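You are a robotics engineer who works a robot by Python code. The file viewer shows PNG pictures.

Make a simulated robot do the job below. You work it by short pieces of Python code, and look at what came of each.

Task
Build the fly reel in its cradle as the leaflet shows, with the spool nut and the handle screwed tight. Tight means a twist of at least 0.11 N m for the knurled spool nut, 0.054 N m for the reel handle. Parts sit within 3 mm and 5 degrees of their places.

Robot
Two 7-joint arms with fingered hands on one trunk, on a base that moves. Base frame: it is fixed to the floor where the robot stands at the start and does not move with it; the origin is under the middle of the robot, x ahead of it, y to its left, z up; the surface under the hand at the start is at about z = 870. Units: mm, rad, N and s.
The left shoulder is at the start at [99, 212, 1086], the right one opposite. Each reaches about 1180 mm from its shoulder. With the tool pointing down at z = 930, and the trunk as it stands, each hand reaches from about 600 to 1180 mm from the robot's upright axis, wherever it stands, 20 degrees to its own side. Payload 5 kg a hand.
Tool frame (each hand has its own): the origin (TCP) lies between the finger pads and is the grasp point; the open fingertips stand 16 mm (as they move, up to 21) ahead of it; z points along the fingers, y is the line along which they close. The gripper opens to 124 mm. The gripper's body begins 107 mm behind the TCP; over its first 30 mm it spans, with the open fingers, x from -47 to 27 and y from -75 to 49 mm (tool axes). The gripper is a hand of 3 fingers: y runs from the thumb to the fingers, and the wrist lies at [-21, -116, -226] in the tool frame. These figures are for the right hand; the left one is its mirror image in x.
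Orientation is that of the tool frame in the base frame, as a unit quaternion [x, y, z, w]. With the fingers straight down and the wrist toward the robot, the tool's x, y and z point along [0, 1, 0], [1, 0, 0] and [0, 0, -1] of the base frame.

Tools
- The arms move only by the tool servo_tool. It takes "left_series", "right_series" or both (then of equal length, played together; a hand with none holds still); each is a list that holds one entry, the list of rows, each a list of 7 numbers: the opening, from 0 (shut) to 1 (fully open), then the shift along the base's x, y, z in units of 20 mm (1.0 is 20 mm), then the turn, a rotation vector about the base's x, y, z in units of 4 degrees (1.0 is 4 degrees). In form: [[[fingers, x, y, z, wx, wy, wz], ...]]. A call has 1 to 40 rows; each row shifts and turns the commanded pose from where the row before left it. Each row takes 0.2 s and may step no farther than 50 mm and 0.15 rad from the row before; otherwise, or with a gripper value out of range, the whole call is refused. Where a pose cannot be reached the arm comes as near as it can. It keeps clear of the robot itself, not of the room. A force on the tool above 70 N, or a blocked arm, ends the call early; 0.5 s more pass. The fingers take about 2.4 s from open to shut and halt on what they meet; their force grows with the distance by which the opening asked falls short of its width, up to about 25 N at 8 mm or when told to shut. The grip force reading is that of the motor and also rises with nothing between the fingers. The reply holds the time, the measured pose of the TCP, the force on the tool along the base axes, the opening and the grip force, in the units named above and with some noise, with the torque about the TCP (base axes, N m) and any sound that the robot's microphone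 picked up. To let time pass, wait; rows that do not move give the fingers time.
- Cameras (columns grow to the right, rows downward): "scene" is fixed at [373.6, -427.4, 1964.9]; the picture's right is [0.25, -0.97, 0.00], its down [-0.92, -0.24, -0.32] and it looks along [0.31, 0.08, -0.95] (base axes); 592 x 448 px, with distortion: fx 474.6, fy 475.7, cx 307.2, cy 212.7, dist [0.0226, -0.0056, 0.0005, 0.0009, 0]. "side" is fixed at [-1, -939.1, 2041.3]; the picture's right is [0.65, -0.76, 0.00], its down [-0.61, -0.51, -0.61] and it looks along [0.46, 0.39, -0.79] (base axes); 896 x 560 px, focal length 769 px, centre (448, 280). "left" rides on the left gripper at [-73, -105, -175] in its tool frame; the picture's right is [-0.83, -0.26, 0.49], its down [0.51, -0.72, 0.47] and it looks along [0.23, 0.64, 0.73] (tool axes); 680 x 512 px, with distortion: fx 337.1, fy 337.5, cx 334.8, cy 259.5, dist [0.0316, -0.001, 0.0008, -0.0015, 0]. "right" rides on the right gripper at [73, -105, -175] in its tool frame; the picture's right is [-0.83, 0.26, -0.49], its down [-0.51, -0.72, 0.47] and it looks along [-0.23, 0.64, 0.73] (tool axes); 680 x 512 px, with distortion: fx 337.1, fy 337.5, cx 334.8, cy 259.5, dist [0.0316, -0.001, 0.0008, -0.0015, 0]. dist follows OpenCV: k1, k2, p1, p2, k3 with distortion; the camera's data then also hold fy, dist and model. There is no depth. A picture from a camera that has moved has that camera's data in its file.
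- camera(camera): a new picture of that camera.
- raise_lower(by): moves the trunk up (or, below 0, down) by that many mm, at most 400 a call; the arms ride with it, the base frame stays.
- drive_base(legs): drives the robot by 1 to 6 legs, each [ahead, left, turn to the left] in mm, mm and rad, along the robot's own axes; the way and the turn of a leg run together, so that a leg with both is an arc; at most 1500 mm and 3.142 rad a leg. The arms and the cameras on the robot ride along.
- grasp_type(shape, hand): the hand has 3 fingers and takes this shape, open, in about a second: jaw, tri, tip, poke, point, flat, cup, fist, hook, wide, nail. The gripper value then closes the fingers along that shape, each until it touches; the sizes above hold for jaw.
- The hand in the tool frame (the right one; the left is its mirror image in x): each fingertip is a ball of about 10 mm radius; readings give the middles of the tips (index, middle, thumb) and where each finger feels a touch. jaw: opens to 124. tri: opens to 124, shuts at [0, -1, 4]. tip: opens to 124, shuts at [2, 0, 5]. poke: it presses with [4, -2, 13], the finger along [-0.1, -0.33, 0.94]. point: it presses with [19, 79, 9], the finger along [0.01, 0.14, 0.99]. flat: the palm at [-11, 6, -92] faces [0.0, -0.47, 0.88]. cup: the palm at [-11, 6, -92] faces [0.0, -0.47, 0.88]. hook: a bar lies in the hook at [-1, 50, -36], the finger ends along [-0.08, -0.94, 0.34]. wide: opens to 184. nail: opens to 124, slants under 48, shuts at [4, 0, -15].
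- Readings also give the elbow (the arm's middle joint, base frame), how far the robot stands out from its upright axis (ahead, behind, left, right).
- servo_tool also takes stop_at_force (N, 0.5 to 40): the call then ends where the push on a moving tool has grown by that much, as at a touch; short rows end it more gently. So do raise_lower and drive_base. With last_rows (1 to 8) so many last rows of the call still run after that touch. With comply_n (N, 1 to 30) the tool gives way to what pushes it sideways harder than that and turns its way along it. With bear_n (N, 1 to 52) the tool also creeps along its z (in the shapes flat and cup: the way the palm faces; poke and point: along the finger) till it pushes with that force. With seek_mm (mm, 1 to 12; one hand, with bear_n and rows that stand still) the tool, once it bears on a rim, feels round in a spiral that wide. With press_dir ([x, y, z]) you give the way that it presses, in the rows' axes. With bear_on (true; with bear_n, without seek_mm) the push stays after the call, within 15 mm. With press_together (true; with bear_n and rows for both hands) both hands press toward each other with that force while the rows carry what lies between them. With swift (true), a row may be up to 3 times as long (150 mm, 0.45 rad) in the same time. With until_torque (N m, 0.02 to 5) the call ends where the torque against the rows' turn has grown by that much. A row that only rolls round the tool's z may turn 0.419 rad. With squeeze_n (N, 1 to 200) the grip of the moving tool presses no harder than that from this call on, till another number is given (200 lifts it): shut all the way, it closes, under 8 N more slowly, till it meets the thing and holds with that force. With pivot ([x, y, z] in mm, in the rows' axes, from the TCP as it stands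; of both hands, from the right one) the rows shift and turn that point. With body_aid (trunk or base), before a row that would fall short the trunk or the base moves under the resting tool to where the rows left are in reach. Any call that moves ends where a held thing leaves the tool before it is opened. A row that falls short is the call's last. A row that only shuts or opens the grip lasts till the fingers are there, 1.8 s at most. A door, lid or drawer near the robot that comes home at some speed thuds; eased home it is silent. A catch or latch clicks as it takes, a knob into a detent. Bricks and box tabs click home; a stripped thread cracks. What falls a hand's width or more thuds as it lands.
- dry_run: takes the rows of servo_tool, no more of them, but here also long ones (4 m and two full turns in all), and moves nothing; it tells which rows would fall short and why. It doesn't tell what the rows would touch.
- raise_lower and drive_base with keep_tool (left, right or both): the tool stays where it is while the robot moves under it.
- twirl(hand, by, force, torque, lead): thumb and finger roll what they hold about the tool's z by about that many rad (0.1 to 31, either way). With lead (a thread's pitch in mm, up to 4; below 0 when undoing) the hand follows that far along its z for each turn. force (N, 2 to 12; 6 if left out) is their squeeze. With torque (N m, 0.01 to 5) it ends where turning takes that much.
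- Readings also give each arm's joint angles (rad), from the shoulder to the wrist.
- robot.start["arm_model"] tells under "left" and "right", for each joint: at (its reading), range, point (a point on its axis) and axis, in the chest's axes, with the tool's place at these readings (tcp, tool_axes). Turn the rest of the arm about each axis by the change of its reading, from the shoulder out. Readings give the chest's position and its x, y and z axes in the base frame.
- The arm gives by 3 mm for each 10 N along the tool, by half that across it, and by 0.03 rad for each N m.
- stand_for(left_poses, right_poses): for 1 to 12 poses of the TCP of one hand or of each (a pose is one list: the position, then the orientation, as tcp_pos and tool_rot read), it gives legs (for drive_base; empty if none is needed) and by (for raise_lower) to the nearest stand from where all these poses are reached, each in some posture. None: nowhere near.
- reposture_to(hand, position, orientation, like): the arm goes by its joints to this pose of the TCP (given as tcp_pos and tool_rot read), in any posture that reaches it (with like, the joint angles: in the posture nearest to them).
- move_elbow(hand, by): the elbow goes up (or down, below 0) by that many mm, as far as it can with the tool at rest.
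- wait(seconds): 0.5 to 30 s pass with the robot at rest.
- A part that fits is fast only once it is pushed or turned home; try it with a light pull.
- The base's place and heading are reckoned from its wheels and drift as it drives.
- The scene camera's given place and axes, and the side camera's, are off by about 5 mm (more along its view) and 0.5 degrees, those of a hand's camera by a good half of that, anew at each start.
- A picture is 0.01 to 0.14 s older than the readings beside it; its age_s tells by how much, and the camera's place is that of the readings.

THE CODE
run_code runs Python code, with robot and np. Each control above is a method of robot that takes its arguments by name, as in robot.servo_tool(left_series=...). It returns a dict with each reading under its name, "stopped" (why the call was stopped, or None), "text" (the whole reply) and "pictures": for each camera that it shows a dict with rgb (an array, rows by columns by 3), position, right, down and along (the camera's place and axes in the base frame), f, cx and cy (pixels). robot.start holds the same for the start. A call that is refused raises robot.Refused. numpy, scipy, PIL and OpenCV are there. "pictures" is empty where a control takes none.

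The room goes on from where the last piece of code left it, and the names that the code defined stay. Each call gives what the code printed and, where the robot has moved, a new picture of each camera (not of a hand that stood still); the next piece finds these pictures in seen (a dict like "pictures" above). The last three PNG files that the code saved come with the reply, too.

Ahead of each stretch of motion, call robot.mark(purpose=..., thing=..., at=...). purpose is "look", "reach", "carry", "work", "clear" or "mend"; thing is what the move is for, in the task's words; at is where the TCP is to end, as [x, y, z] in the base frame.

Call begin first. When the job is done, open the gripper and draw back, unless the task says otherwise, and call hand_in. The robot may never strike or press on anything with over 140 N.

Request:
begin()

```text
The code runs in /workdir/runs/start0.
clock: 0.0
left_tcp_pos: [830.2, -61.9, 1111.1]
left_tool_rot: [0.708, 0.707, 0.0, 0.0]
left_ft_force: [0.3, 0.2, -0.3]
left_moment: [-0.02, -0.02, 0.01]
left_finger_gap: 123.6
left_finger_force: 0.0
left_shape: jaw
left_fingertips: [[-9.0, 70.7, 3.7], [16.6, 71.0, 4.5], [0.5, -71.9, 2.0]]
left_joint angles: [2.026, 0.122, -0.733, 1.541, 0.616, -2.011, 0.819]
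left_elbow: [572.7, 248.0, 1033.2]
right_tcp_pos: [479.8, -500.5, 1140.9]
right_tool_rot: [0.708, 0.707, -0.001, -0.001]
right_ft_force: [-0.3, -0.3, -0.2]
right_moment: [-0.01, -0.03, 0.02]
right_finger_gap: 123.7
right_finger_force: 0.0
right_shape: jaw
right_fingertips: [[8.8, 71.7, 4.6], [-15.9, 72.0, 5.1], [-1.0, -71.4, 2.2]]
right_joint angles: [0.328, 1.438, 1.155, 2.166, 1.62, -1.782, 0.485]
right_elbow: [104.9, -689.5, 1051.5]
trunk travel left (down, up): [-275.0, 288.0]
robot x, y, heading: [0.2, -1.3, 0.001]
stands out: [926.0, 297.0, 332.0, 770.0]
chest position: [81.6, 1.5, 1098.1]
chest axes: [[0.8074, 0.0, -0.59], [0.0, 1.0, 0.0], [0.59, 0.0, 0.8074]]
at 0 s; pictures: scene, right, left, side
```

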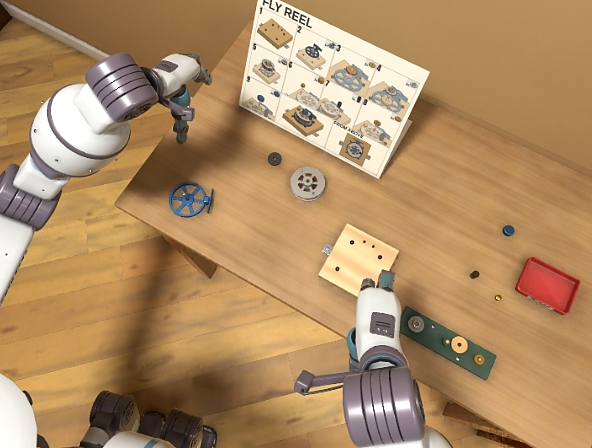

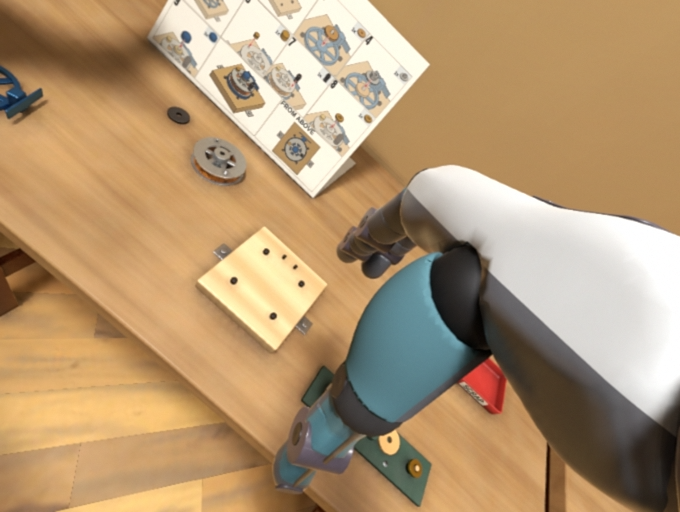

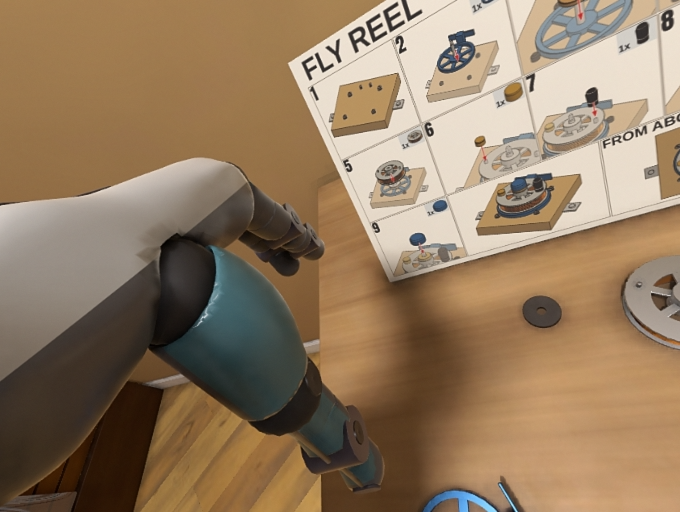

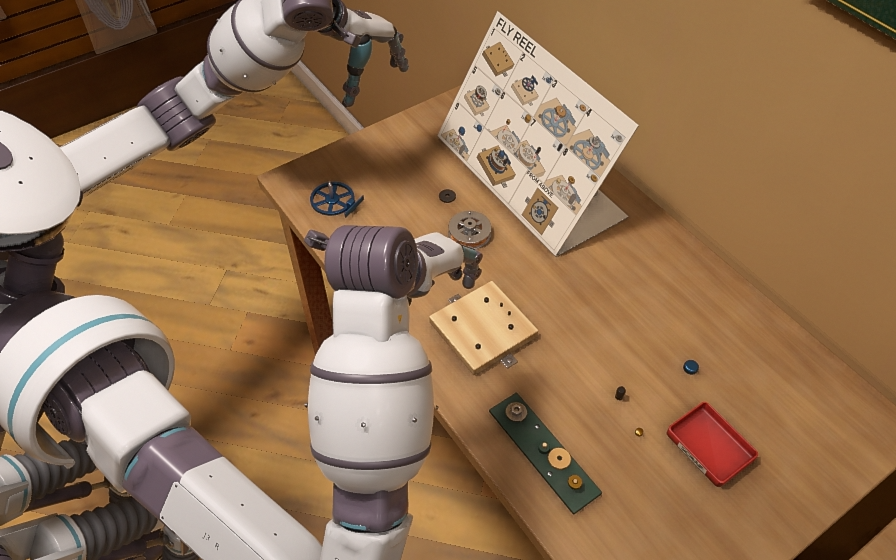

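```python
from PIL import Image
import cv2, os
print(robot.start.keys())
P=robot.start['pictures']
for k,v in P.items():
    print(k,{a:(b if a!='rgb' else b.shape) for a,b in v.items()})
print(robot.start['arm_model'])
def crop(img,box,s,name):
    im=Image.fromarray(img).crop(box)
    im=im.resize((int(im.width*s),int(im.height*s)),Image.LANCZOS)
    im.save(name)
crop(P['left']['rgb'],(280,0,680,290),3.5,'a.png')
crop(P['right']['rgb'],(140,0,440,210),4.5,'b.png')
crop(P['side']['rgb'],(430,0,650,260),5,'c.png')
```

```text
dict_keys(['stopped', 'text', 'clock', 'left_tcp_pos', 'left_tool_rot', 'left_ft_force', 'left_moment', 'left_finger_gap', 'left_finger_force', 'left_shape', 'left_fingertips', 'left_joint angles', 'left_elbow', 'right_tcp_pos', 'right_tool_rot', 'right_ft_force', 'right_moment', 'right_finger_gap', 'right_finger_force', 'right_shape', 'right_fingertips', 'right_joint angles', 'right_elbow', 'trunk travel left (down, up)', 'robot x, y, heading', 'stands out', 'chest position', 'chest axes', 'pictures', 'arm_model'])
scene {'position': array([ 373.6, -427.4, 1964.9]), 'right': array([ 0.2489, -0.9685,  0.    ]), 'down': array([-0.9168, -0.2356, -0.3224]), 'along': array([ 0.3123,  0.0803, -0.9466]), 'f': 474.6, 'cx': 307.2, 'cy': 212.7, 'fy': 475.7, 'dist': array([ 0.0226, -0.0056,  0.0005,  0.0009,  0.    ]), 'model': 'radial', 'age_s': 0.101, 'rgb': (448, 592, 3)}
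right {'position': array([ 376.1, -425.1, 1318.9]), 'right': array([ 0.2611, -0.83  ,  0.4929]), 'down': array([-0.7225, -0.5066, -0.4703]), 'along': array([ 0.6401, -0.2334, -0.732 ]), 'f': 337.1, 'cx': 334.8, 'cy': 259.5, 'fy': 337.5, 'dist': array([ 0.0316, -0.001 ,  0.0008, -0.0015,  0.    ]), 'model': 'radial', 'age_s': 0.041, 'rgb': (512, 680, 3)}
left {'position': array([ 726.1, -136.2, 1287.2]), 'right': array([-0.2631, -0.8303, -0.4913]), 'down': array([-0.7215,  0.5074, -0.4712]), 'along': array([ 0.6405,  0.2305, -0.7325]), 'f': 337.1, 'cx': 334.8, 'cy': 259.5, 'fy': 337.5, 'dist': array([ 0.0316, -0.001 ,  0.0008, -0.0015,  0.    ]), 'model': 'radial', 'age_s': 0.037, 'rgb': (512, 680, 3)}
side {'position': array([-1.0000e+00, -9.3910e+02,  2.0413e+03]), 'right': array([ 0.6462, -0.7632,  0.    ]), 'down': array([-0.6053, -0.5126, -0.609 ]), 'along': array([ 0.4648,  0.3935, -0.7932]), 'f': 769.3, 'cx': 448.0, 'cy': 280.0, 'age_s': 0.108, 'rgb': (560, 896, 3)}
{'left': {'at': [2.0272, 0.122, -0.73374, 1.54078, 0.61575, -2.0101, 0.81856], 'range': [[-1.15192, 2.96706], [-0.40143, 2.56563], [-2.56563, 2.56563], [0.03491, 2.51327], [-2.86234, 2.86234], [-2.00713, 2.00713], [-3.00197, 3.00197]], 'point': [[20.0, 127.9, 0.0], [20.0, 211.7, 0.0], [147.9, 229.2, 62.8], [437.1, 246.0, 234.5], [437.2, 157.7, 350.5], [368.9, -40.7, 565.3], [421.6, -40.7, 549.4]], 'axis': [[0.0, -1.0, 0.0], [-0.4407, 0.0, 0.8976], [-0.891, -0.1216, -0.4375], [0.3762, -0.7372, -0.5613], [0.2274, 0.6607, -0.7153], [-0.2117, -0.6835, -0.6986], [-0.957, -0.0002, 0.2901]], 'slides': [False, False, False, False, False, False, False], 'tcp': [595.4, -62.0, 451.5], 'tool_axes': [[-0.0003, 1.0, -0.0003], [0.8076, 0.0004, 0.5897], [0.5897, 0.0, -0.8076]]}, 'right': {'at': [0.32865, 1.43745, 1.15471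, 2.16648, 1.62001, -1.78146, 0.48433], 'range': [[-1.15192, 2.96706], [-0.40143, 2.56563], [-2.56563, 2.56563], [0.03491, 2.51327], [-2.86234, 2.86234], [-2.00713, 2.00713], [-3.00197, 3.00197]], 'point': [[20.0, -128.0, 0.0], [20.0, -211.7, 0.0], [26.2, -354.0, -18.1], [43.8, -690.3, -24.7], [54.0, -657.8, 117.1], [69.1, -521.1, 384.0], [121.8, -521.1, 368.1]], 'axis': [[0.0, -1.0, 0.0], [-0.9465, 0.0, -0.3228], [0.0429, -0.9911, -0.1259], [-0.995, -0.0538, 0.084], [0.0504, 0.4553, 0.8889], [0.1349, -0.885, 0.4457], [0.9571, 0.0001, -0.2897]], 'slides': [False, False, False, False, False, False, False], 'tcp': [295.7, -499.7, 270.2], 'tool_axes': [[-0.0001, 1.0, 0.0], [0.8074, 0.0, 0.5901], [0.5901, 0.0, -0.8074]]}}
at 0 s; pictures: a.png, b.png, c.png
```

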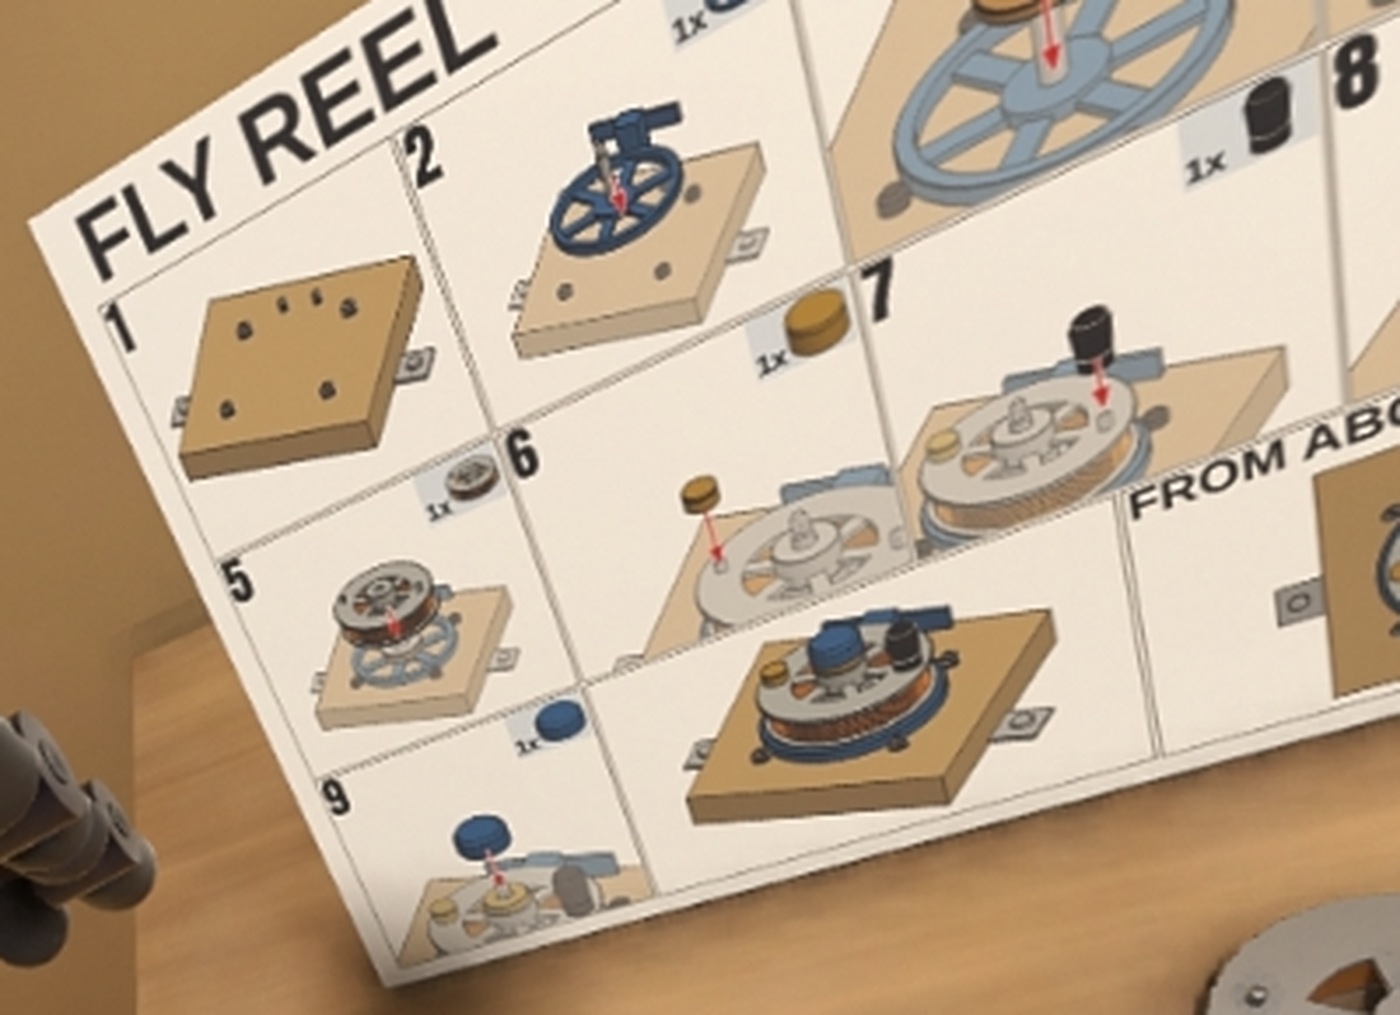

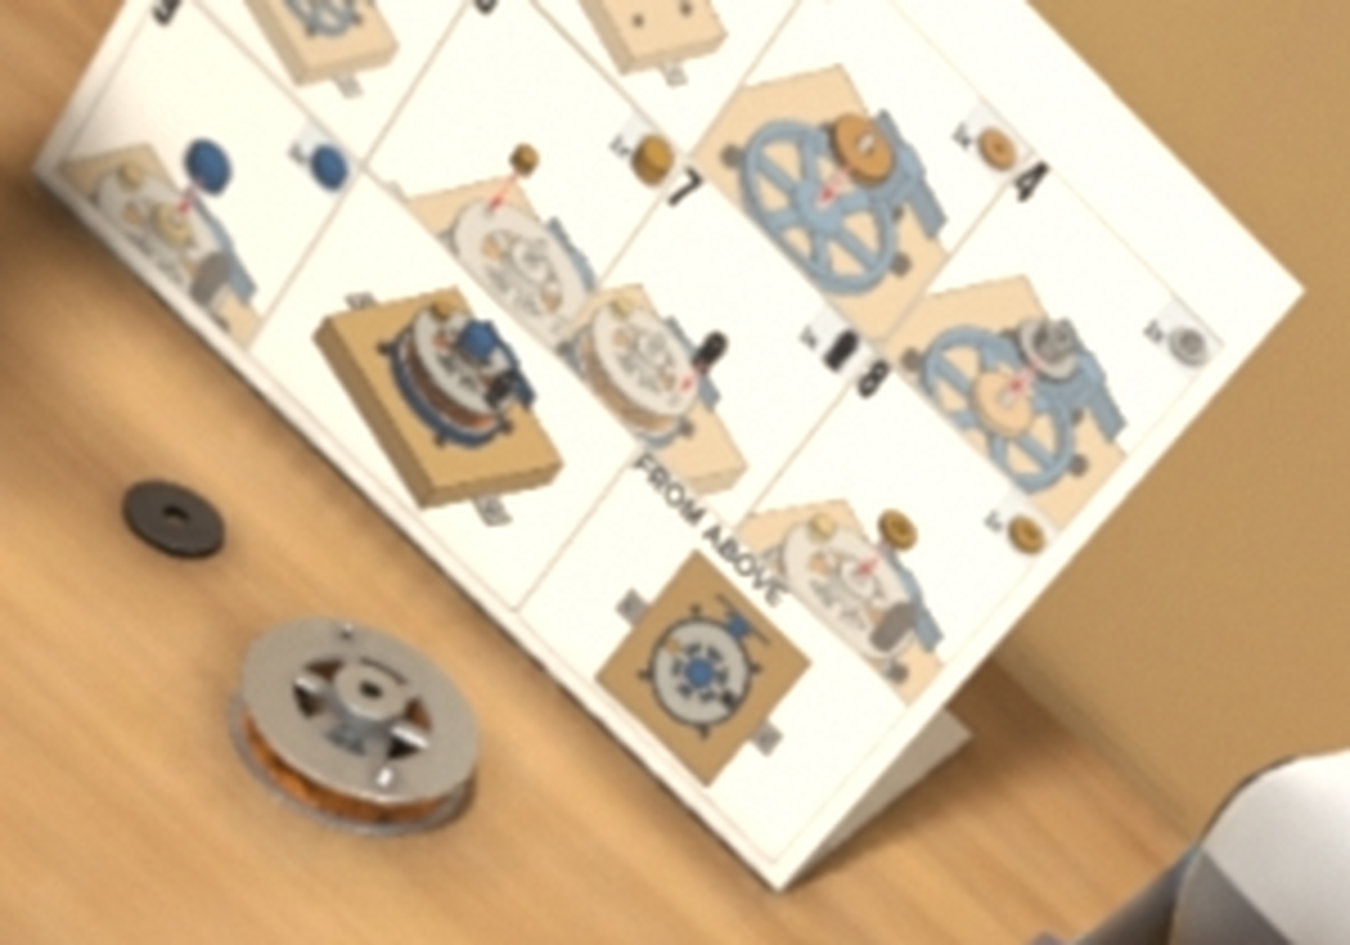

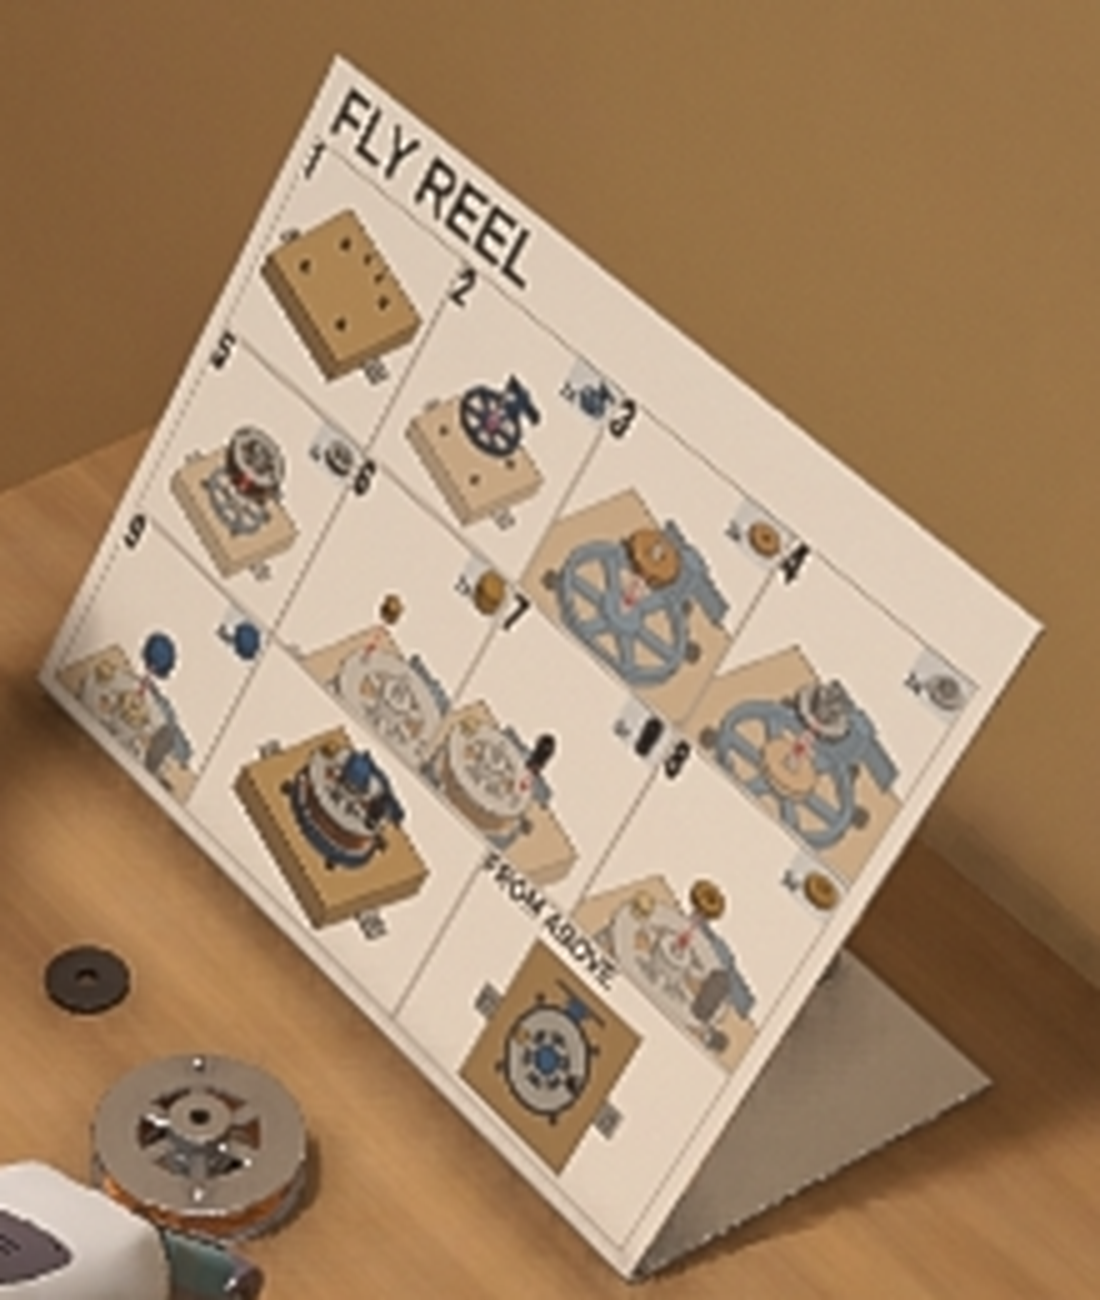

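```python
crop(P['side']['rgb'],(470,340,780,530),4.5,'a.png')
crop(P['side']['rgb'],(290,160,560,390),5,'b.png')
crop(P['scene']['rgb'],(300,200,592,400),4.5,'c.png')
```

```text
at 0 s; pictures: a.png, b.png, c.png
```

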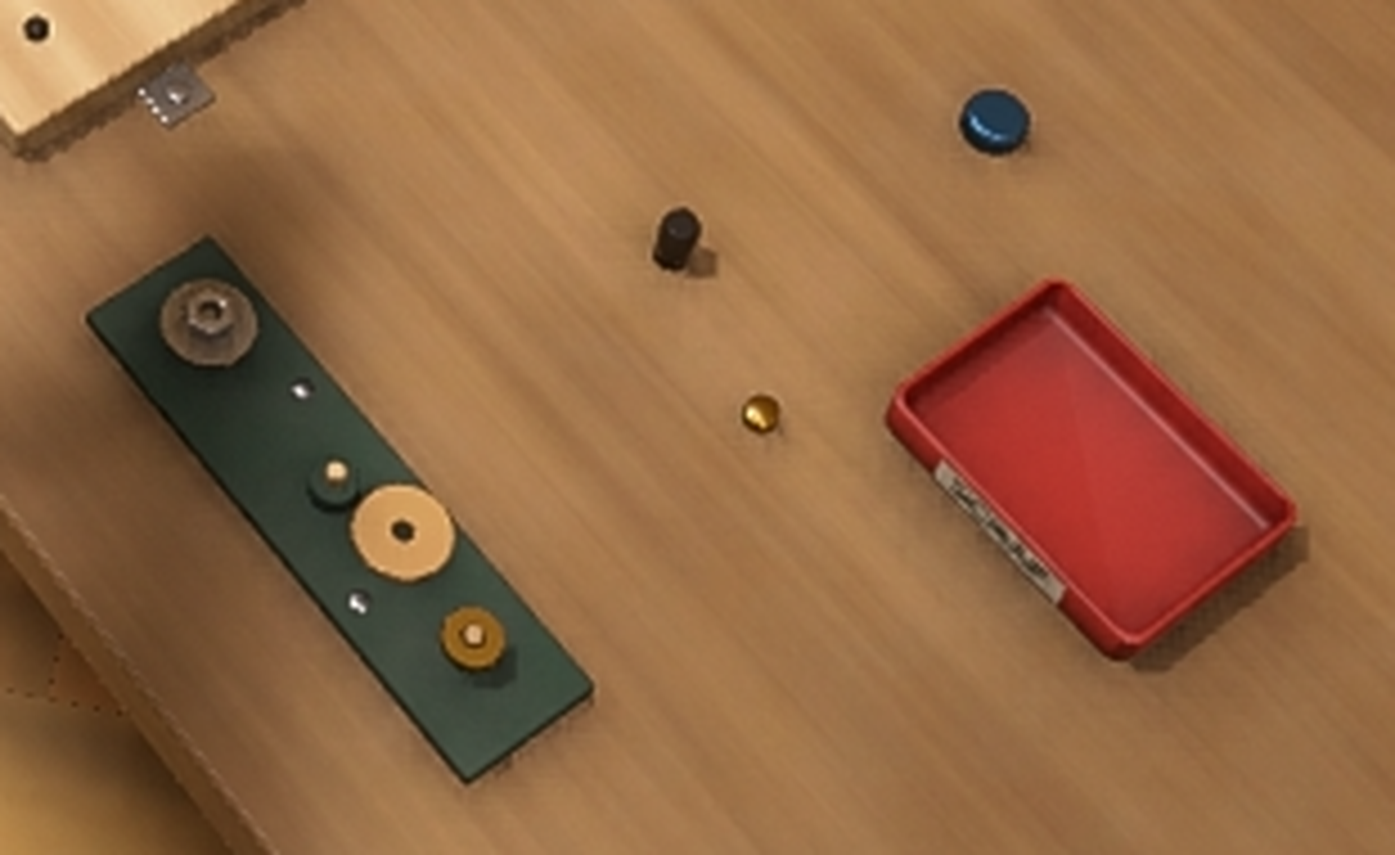

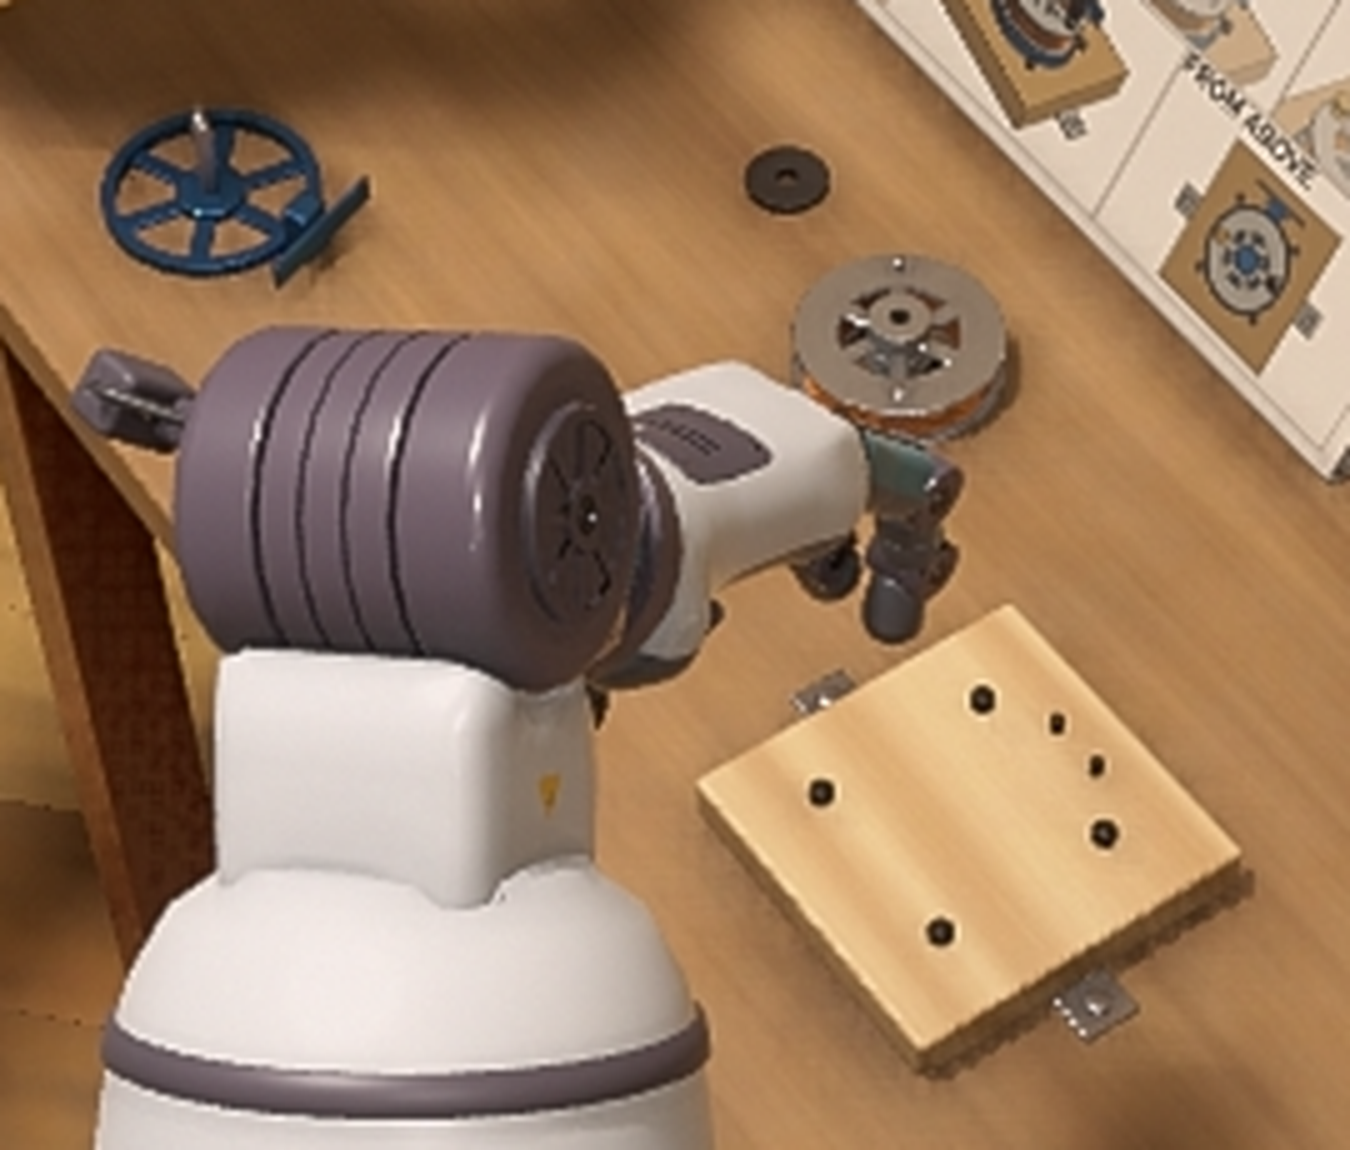

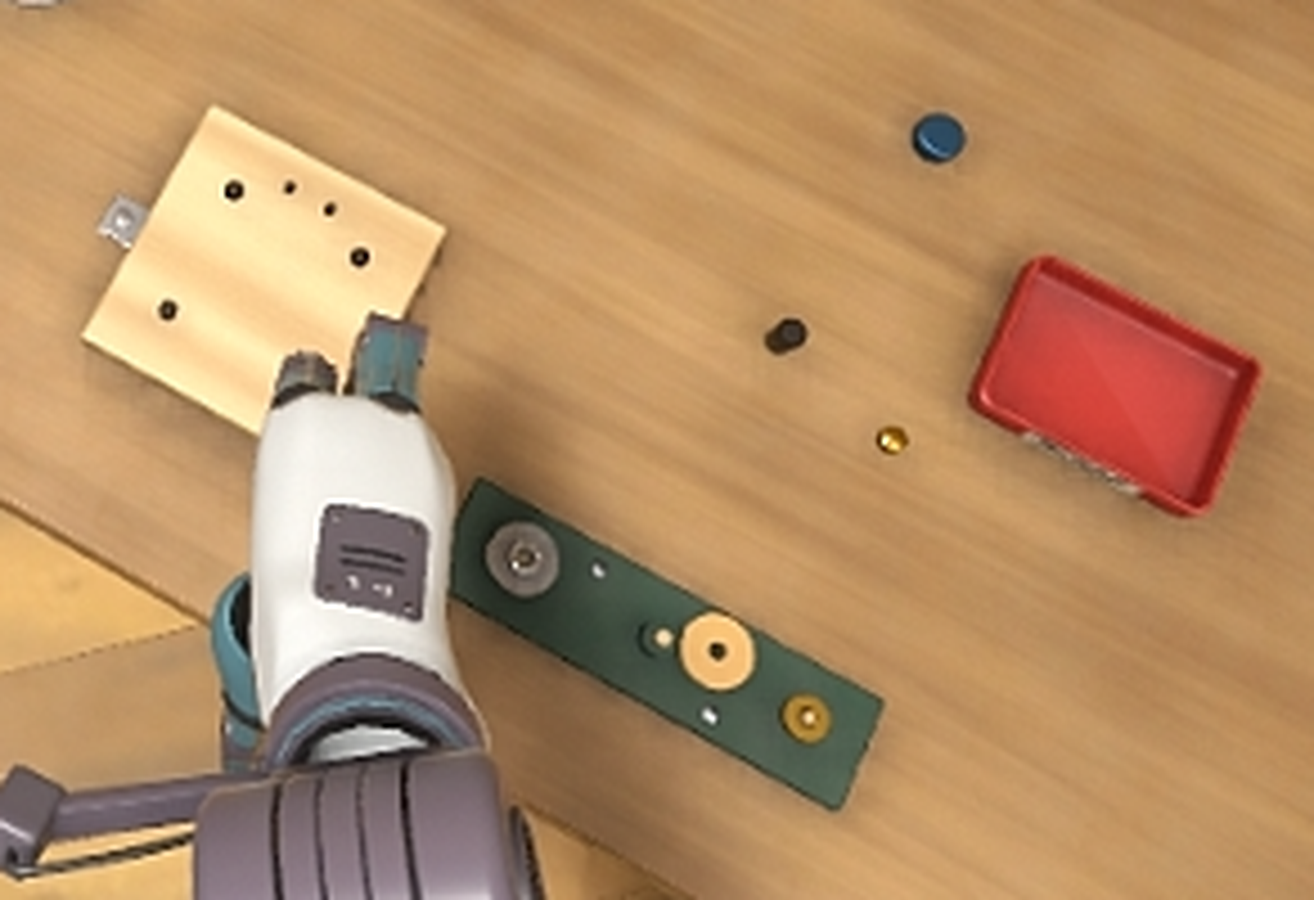

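```python
from scipy.spatial.transform import Rotation as R
from scipy.optimize import least_squares
def shot(cam,n=1):
    acc=None
    for i in range(n):
        r=robot.camera(camera=cam); p=r['pictures'][cam]
        acc=p['rgb'].astype(float) if acc is None else acc+p['rgb']
    p=dict(p); p['rgb']=np.clip(acc/n+0.5,0,255).astype(np.uint8)
    return p
def Kd(p):
    K=np.array([[p['f'],0,p['cx']],[0,p.get('fy',p['f']),p['cy']],[0,0,1.]])
    d=np.array(p.get('dist',np.zeros(5)),float)
    return K,d
def Rm(p): return np.array([p['right'],p['down'],p['along']],float)
def ray(p,uv):
    K,d=Kd(p)
    x=cv2.undistortPoints(np.array([[uv]],float),K,d)[0,0]
    v=Rm(p).T@np.array([x[0],x[1],1.]); return v/np.linalg.norm(v)
def onz(p,uv,z):
    v=ray(p,uv); o=np.array(p['position'],float); return o+v*(z-o[2])/v[2]
def proj(p,X):
    K,d=Kd(p); X=np.atleast_2d(np.array(X,float))
    c=(X-np.array(p['position']))@Rm(p).T
    uv,_=cv2.projectPoints(c.reshape(-1,1,3),np.zeros(3),np.zeros(3),K,d)
    return uv.reshape(-1,2)
def tri(obs):
    A=np.zeros((3,3));b=np.zeros(3)
    for p,uv in obs:
        v=ray(p,uv);M=np.eye(3)-np.outer(v,v);A+=M;b+=M@np.array(p['position'])
    X=np.linalg.solve(A,b)
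    return X,[np.round(proj(p,X)[0]-uv,2) for p,uv in obs]
np.set_printoptions(precision=2,suppress=True,linewidth=150)
S0={c:shot(c,6) for c in ['scene','side','left','right']}
print(robot.camera(camera='scene').keys())
im=Image.fromarray(S0['side']['rgb']).crop((660,420,730,490)).resize((980,980),Image.BICUBIC).rotate(48,resample=Image.BICUBIC); im.save('a.png')
crop(S0['right']['rgb'],(290,340,520,512),6,'b.png')
crop(S0['left']['rgb'],(400,230,680,512),4,'c.png')
```

```text
dict_keys(['stopped', 'text', 'taken', 'pictures'])
at 0 s; pictures: a.png, b.png, c.png
```

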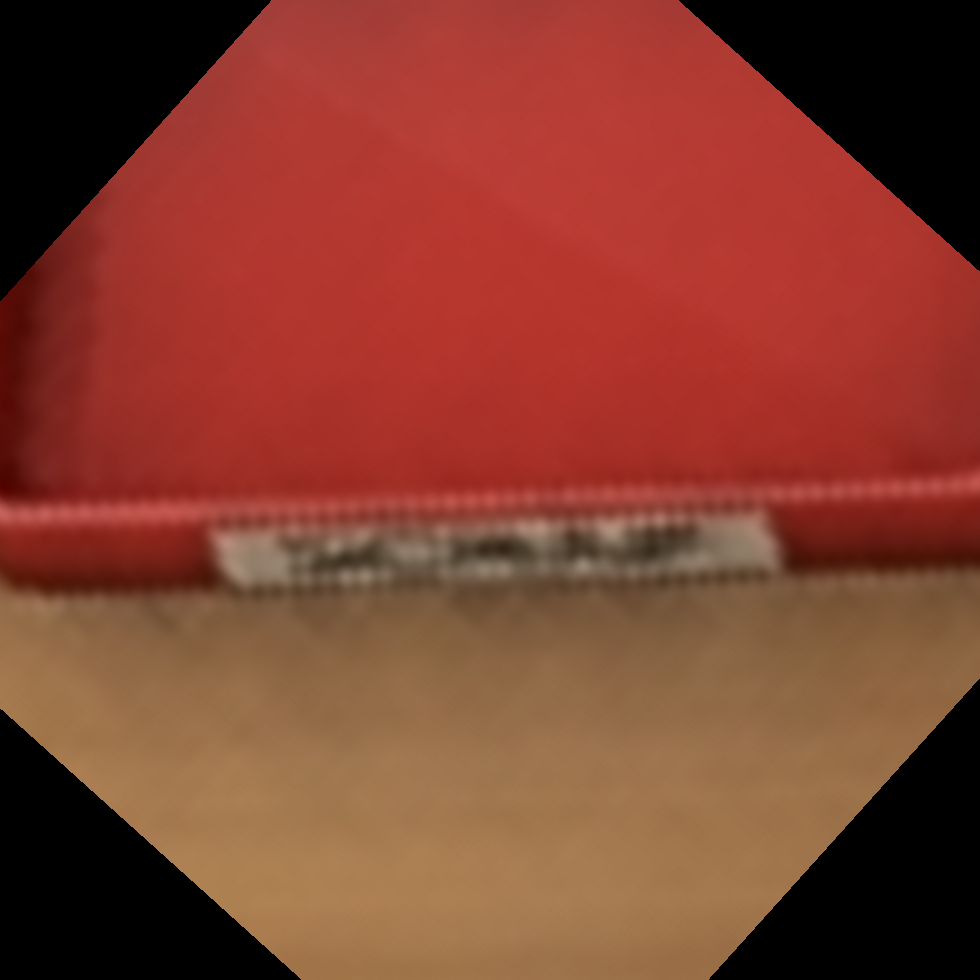

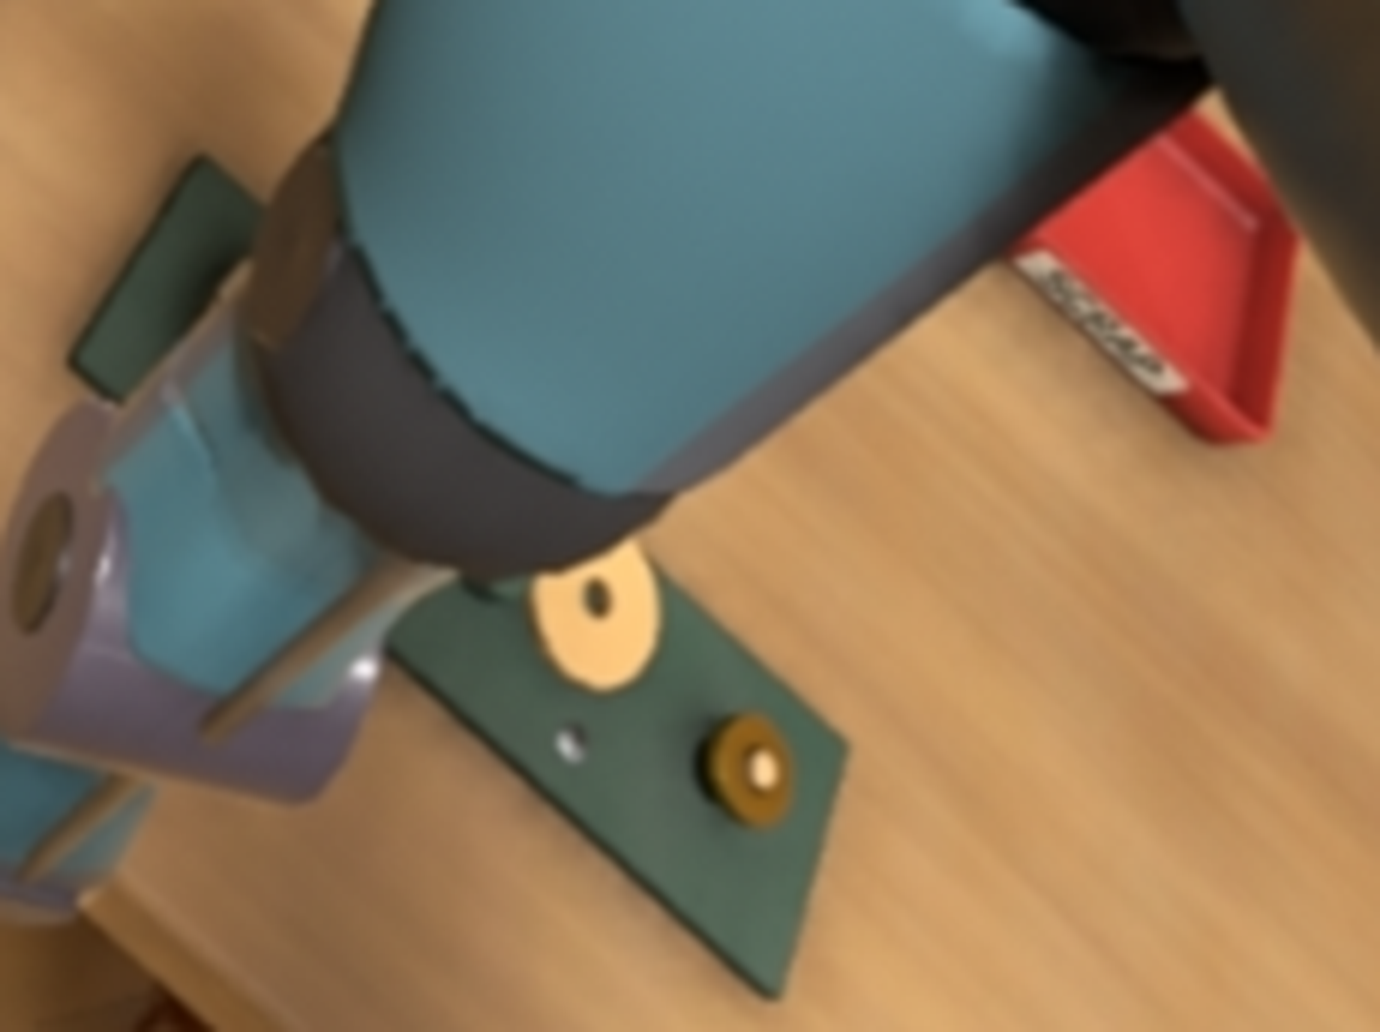

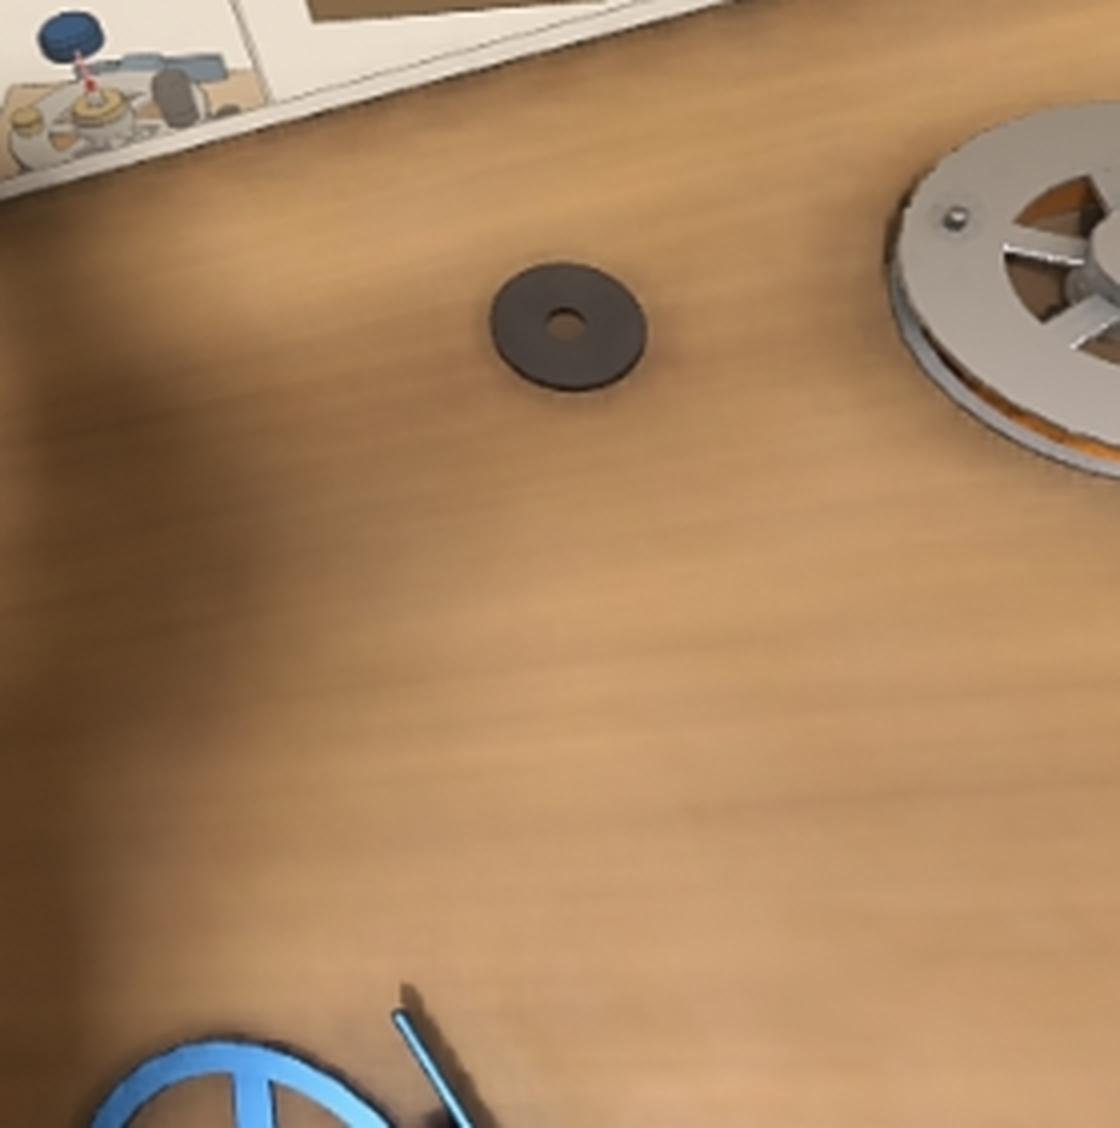

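```python
from PIL import ImageDraw
def zoom(p,box,s,name=None,marks=None,step=10):
    img=p['rgb'] if isinstance(p,dict) else p
    x0,y0,x1,y1=[int(v) for v in box]
    im=Image.fromarray(img).crop((x0,y0,x1,y1)).resize((int((x1-x0)*s),int((y1-y0)*s)),Image.BICUBIC)
    d=ImageDraw.Draw(im)
    for x in range((x0//step+1)*step,x1,step):
        X=(x-x0+0.5)*s; d.line([(X,0),(X,8)],fill=(255,255,0)); d.text((X+2,8),str(x),fill=(255,255,0))
    for y in range((y0//step+1)*step,y1,step):
        Y=(y-y0+0.5)*s; d.line([(0,Y),(8,Y)],fill=(255,255,0)); d.text((10,Y-5),str(y),fill=(255,255,0))
    if marks is not None:
        for m in marks:
            m=np.atleast_2d(m); col=(255,0,255)
            for u,v in m:
                X=(u-x0+0.5)*s;Y=(v-y0+0.5)*s
                d.ellipse([X-1.5,Y-1.5,X+1.5,Y+1.5],fill=col)
    if name: im.save(name)
    return im
def z2p(box,s,X,Y): return np.array([box[0]+X/s-0.5,box[1]+Y/s-0.5])
def blob(p,uv,r=5,dark=True):
    g=p['rgb'].astype(float).mean(2); u,v=int(round(uv[0])),int(round(uv[1]))
    for it in range(2):
        w=g[v-r:v+r+1,u-r:u+r+1]
        bg=np.median(np.r_[w[0],w[-1],w[:,0],w[:,-1]])
        a=(bg-w) if dark else (w-bg)
        a=np.clip(a/a.max()-0.25,0,0.4)
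        yy,xx=np.mgrid[v-r:v+r+1,u-r:u+r+1]
        c=np.array([(a*xx).sum(),(a*yy).sum()])/a.sum(); u,v=int(round(c[0])),int(round(c[1]))
    return c
zoom(S0['right'],(180,120,340,360),6,'a.png')
zoom(S0['scene'],(160,140,410,310),5.5,'b.png')
zoom(S0['right'],(0,50,60,130),12,'c.png')
```

```text
at 0 s; pictures: a.png, b.png, c.png
```

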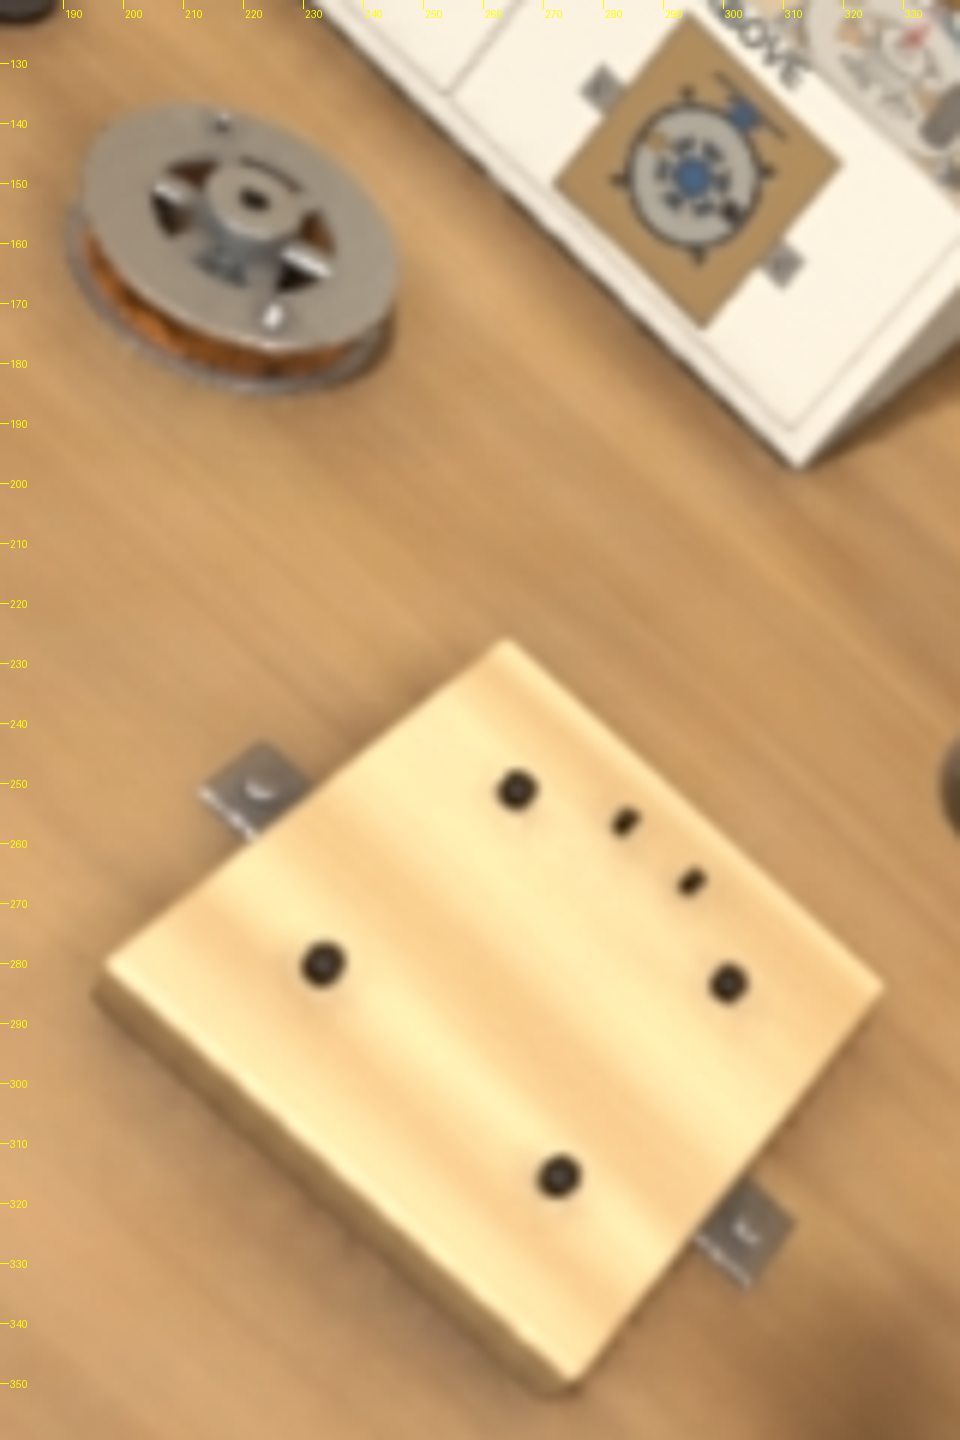

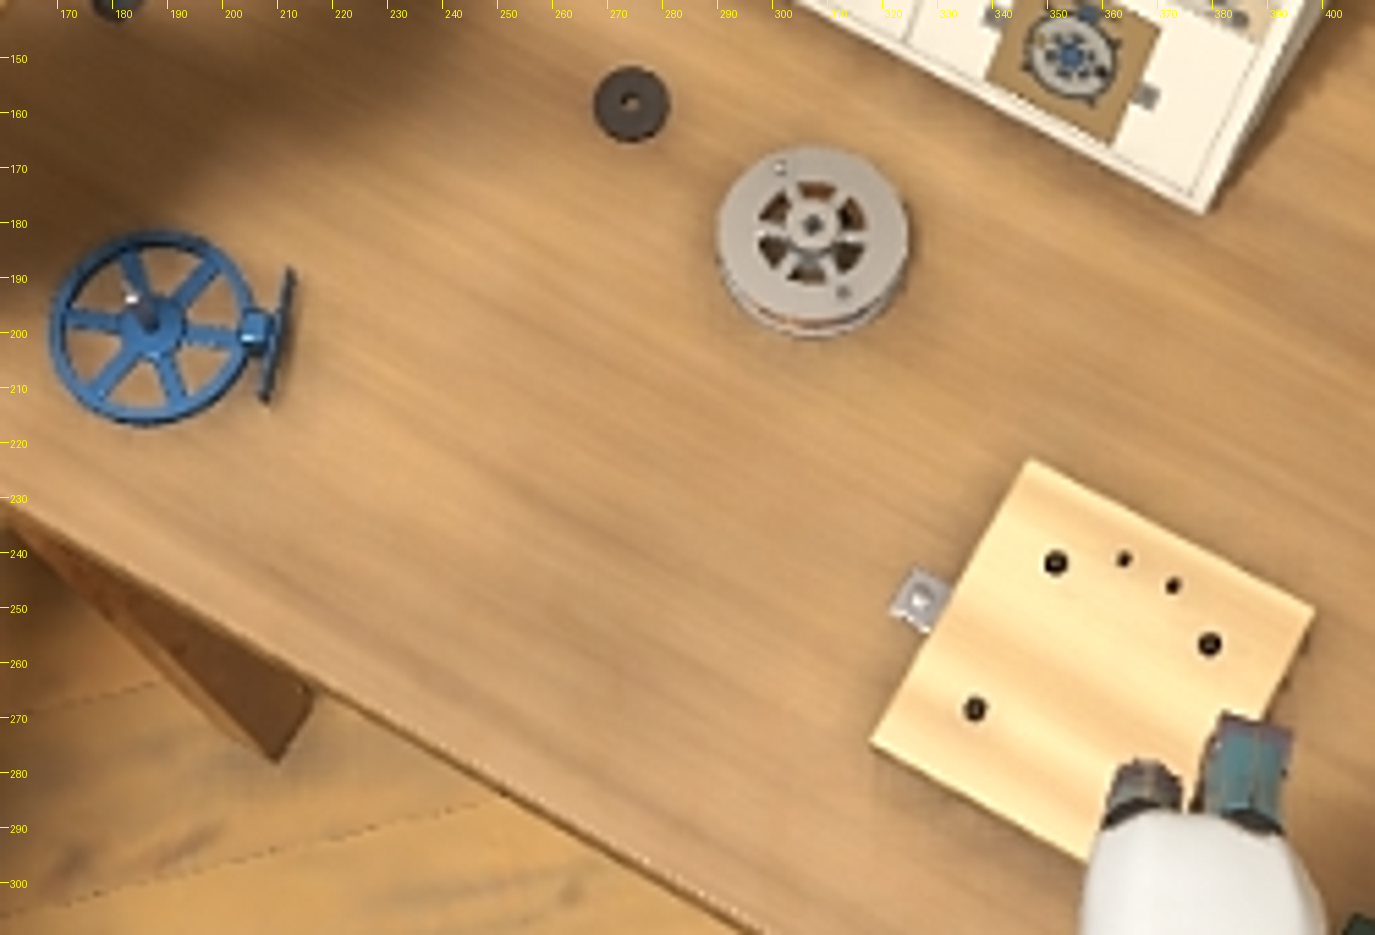

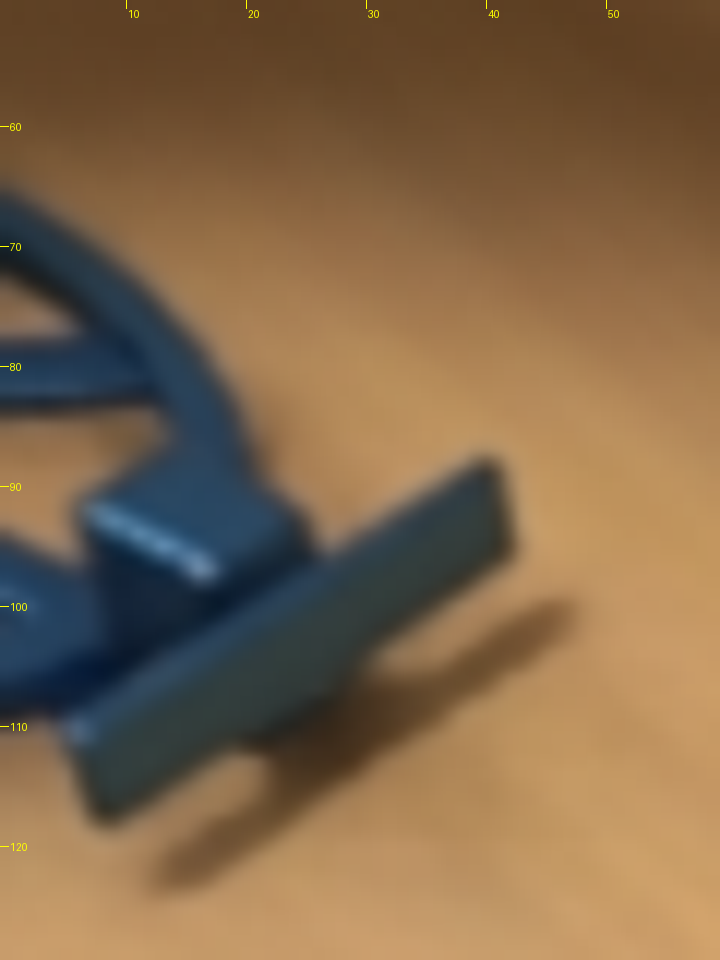

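```python
zoom(S0['side'],(300,170,550,380),5.5,'a.png')
zoom(S0['side'],(480,350,710,520),6,'b.png')
zoom(S0['scene'],(390,210,530,390),7,'c.png')
```

```text
at 0 s; pictures: a.png, b.png, c.png
```

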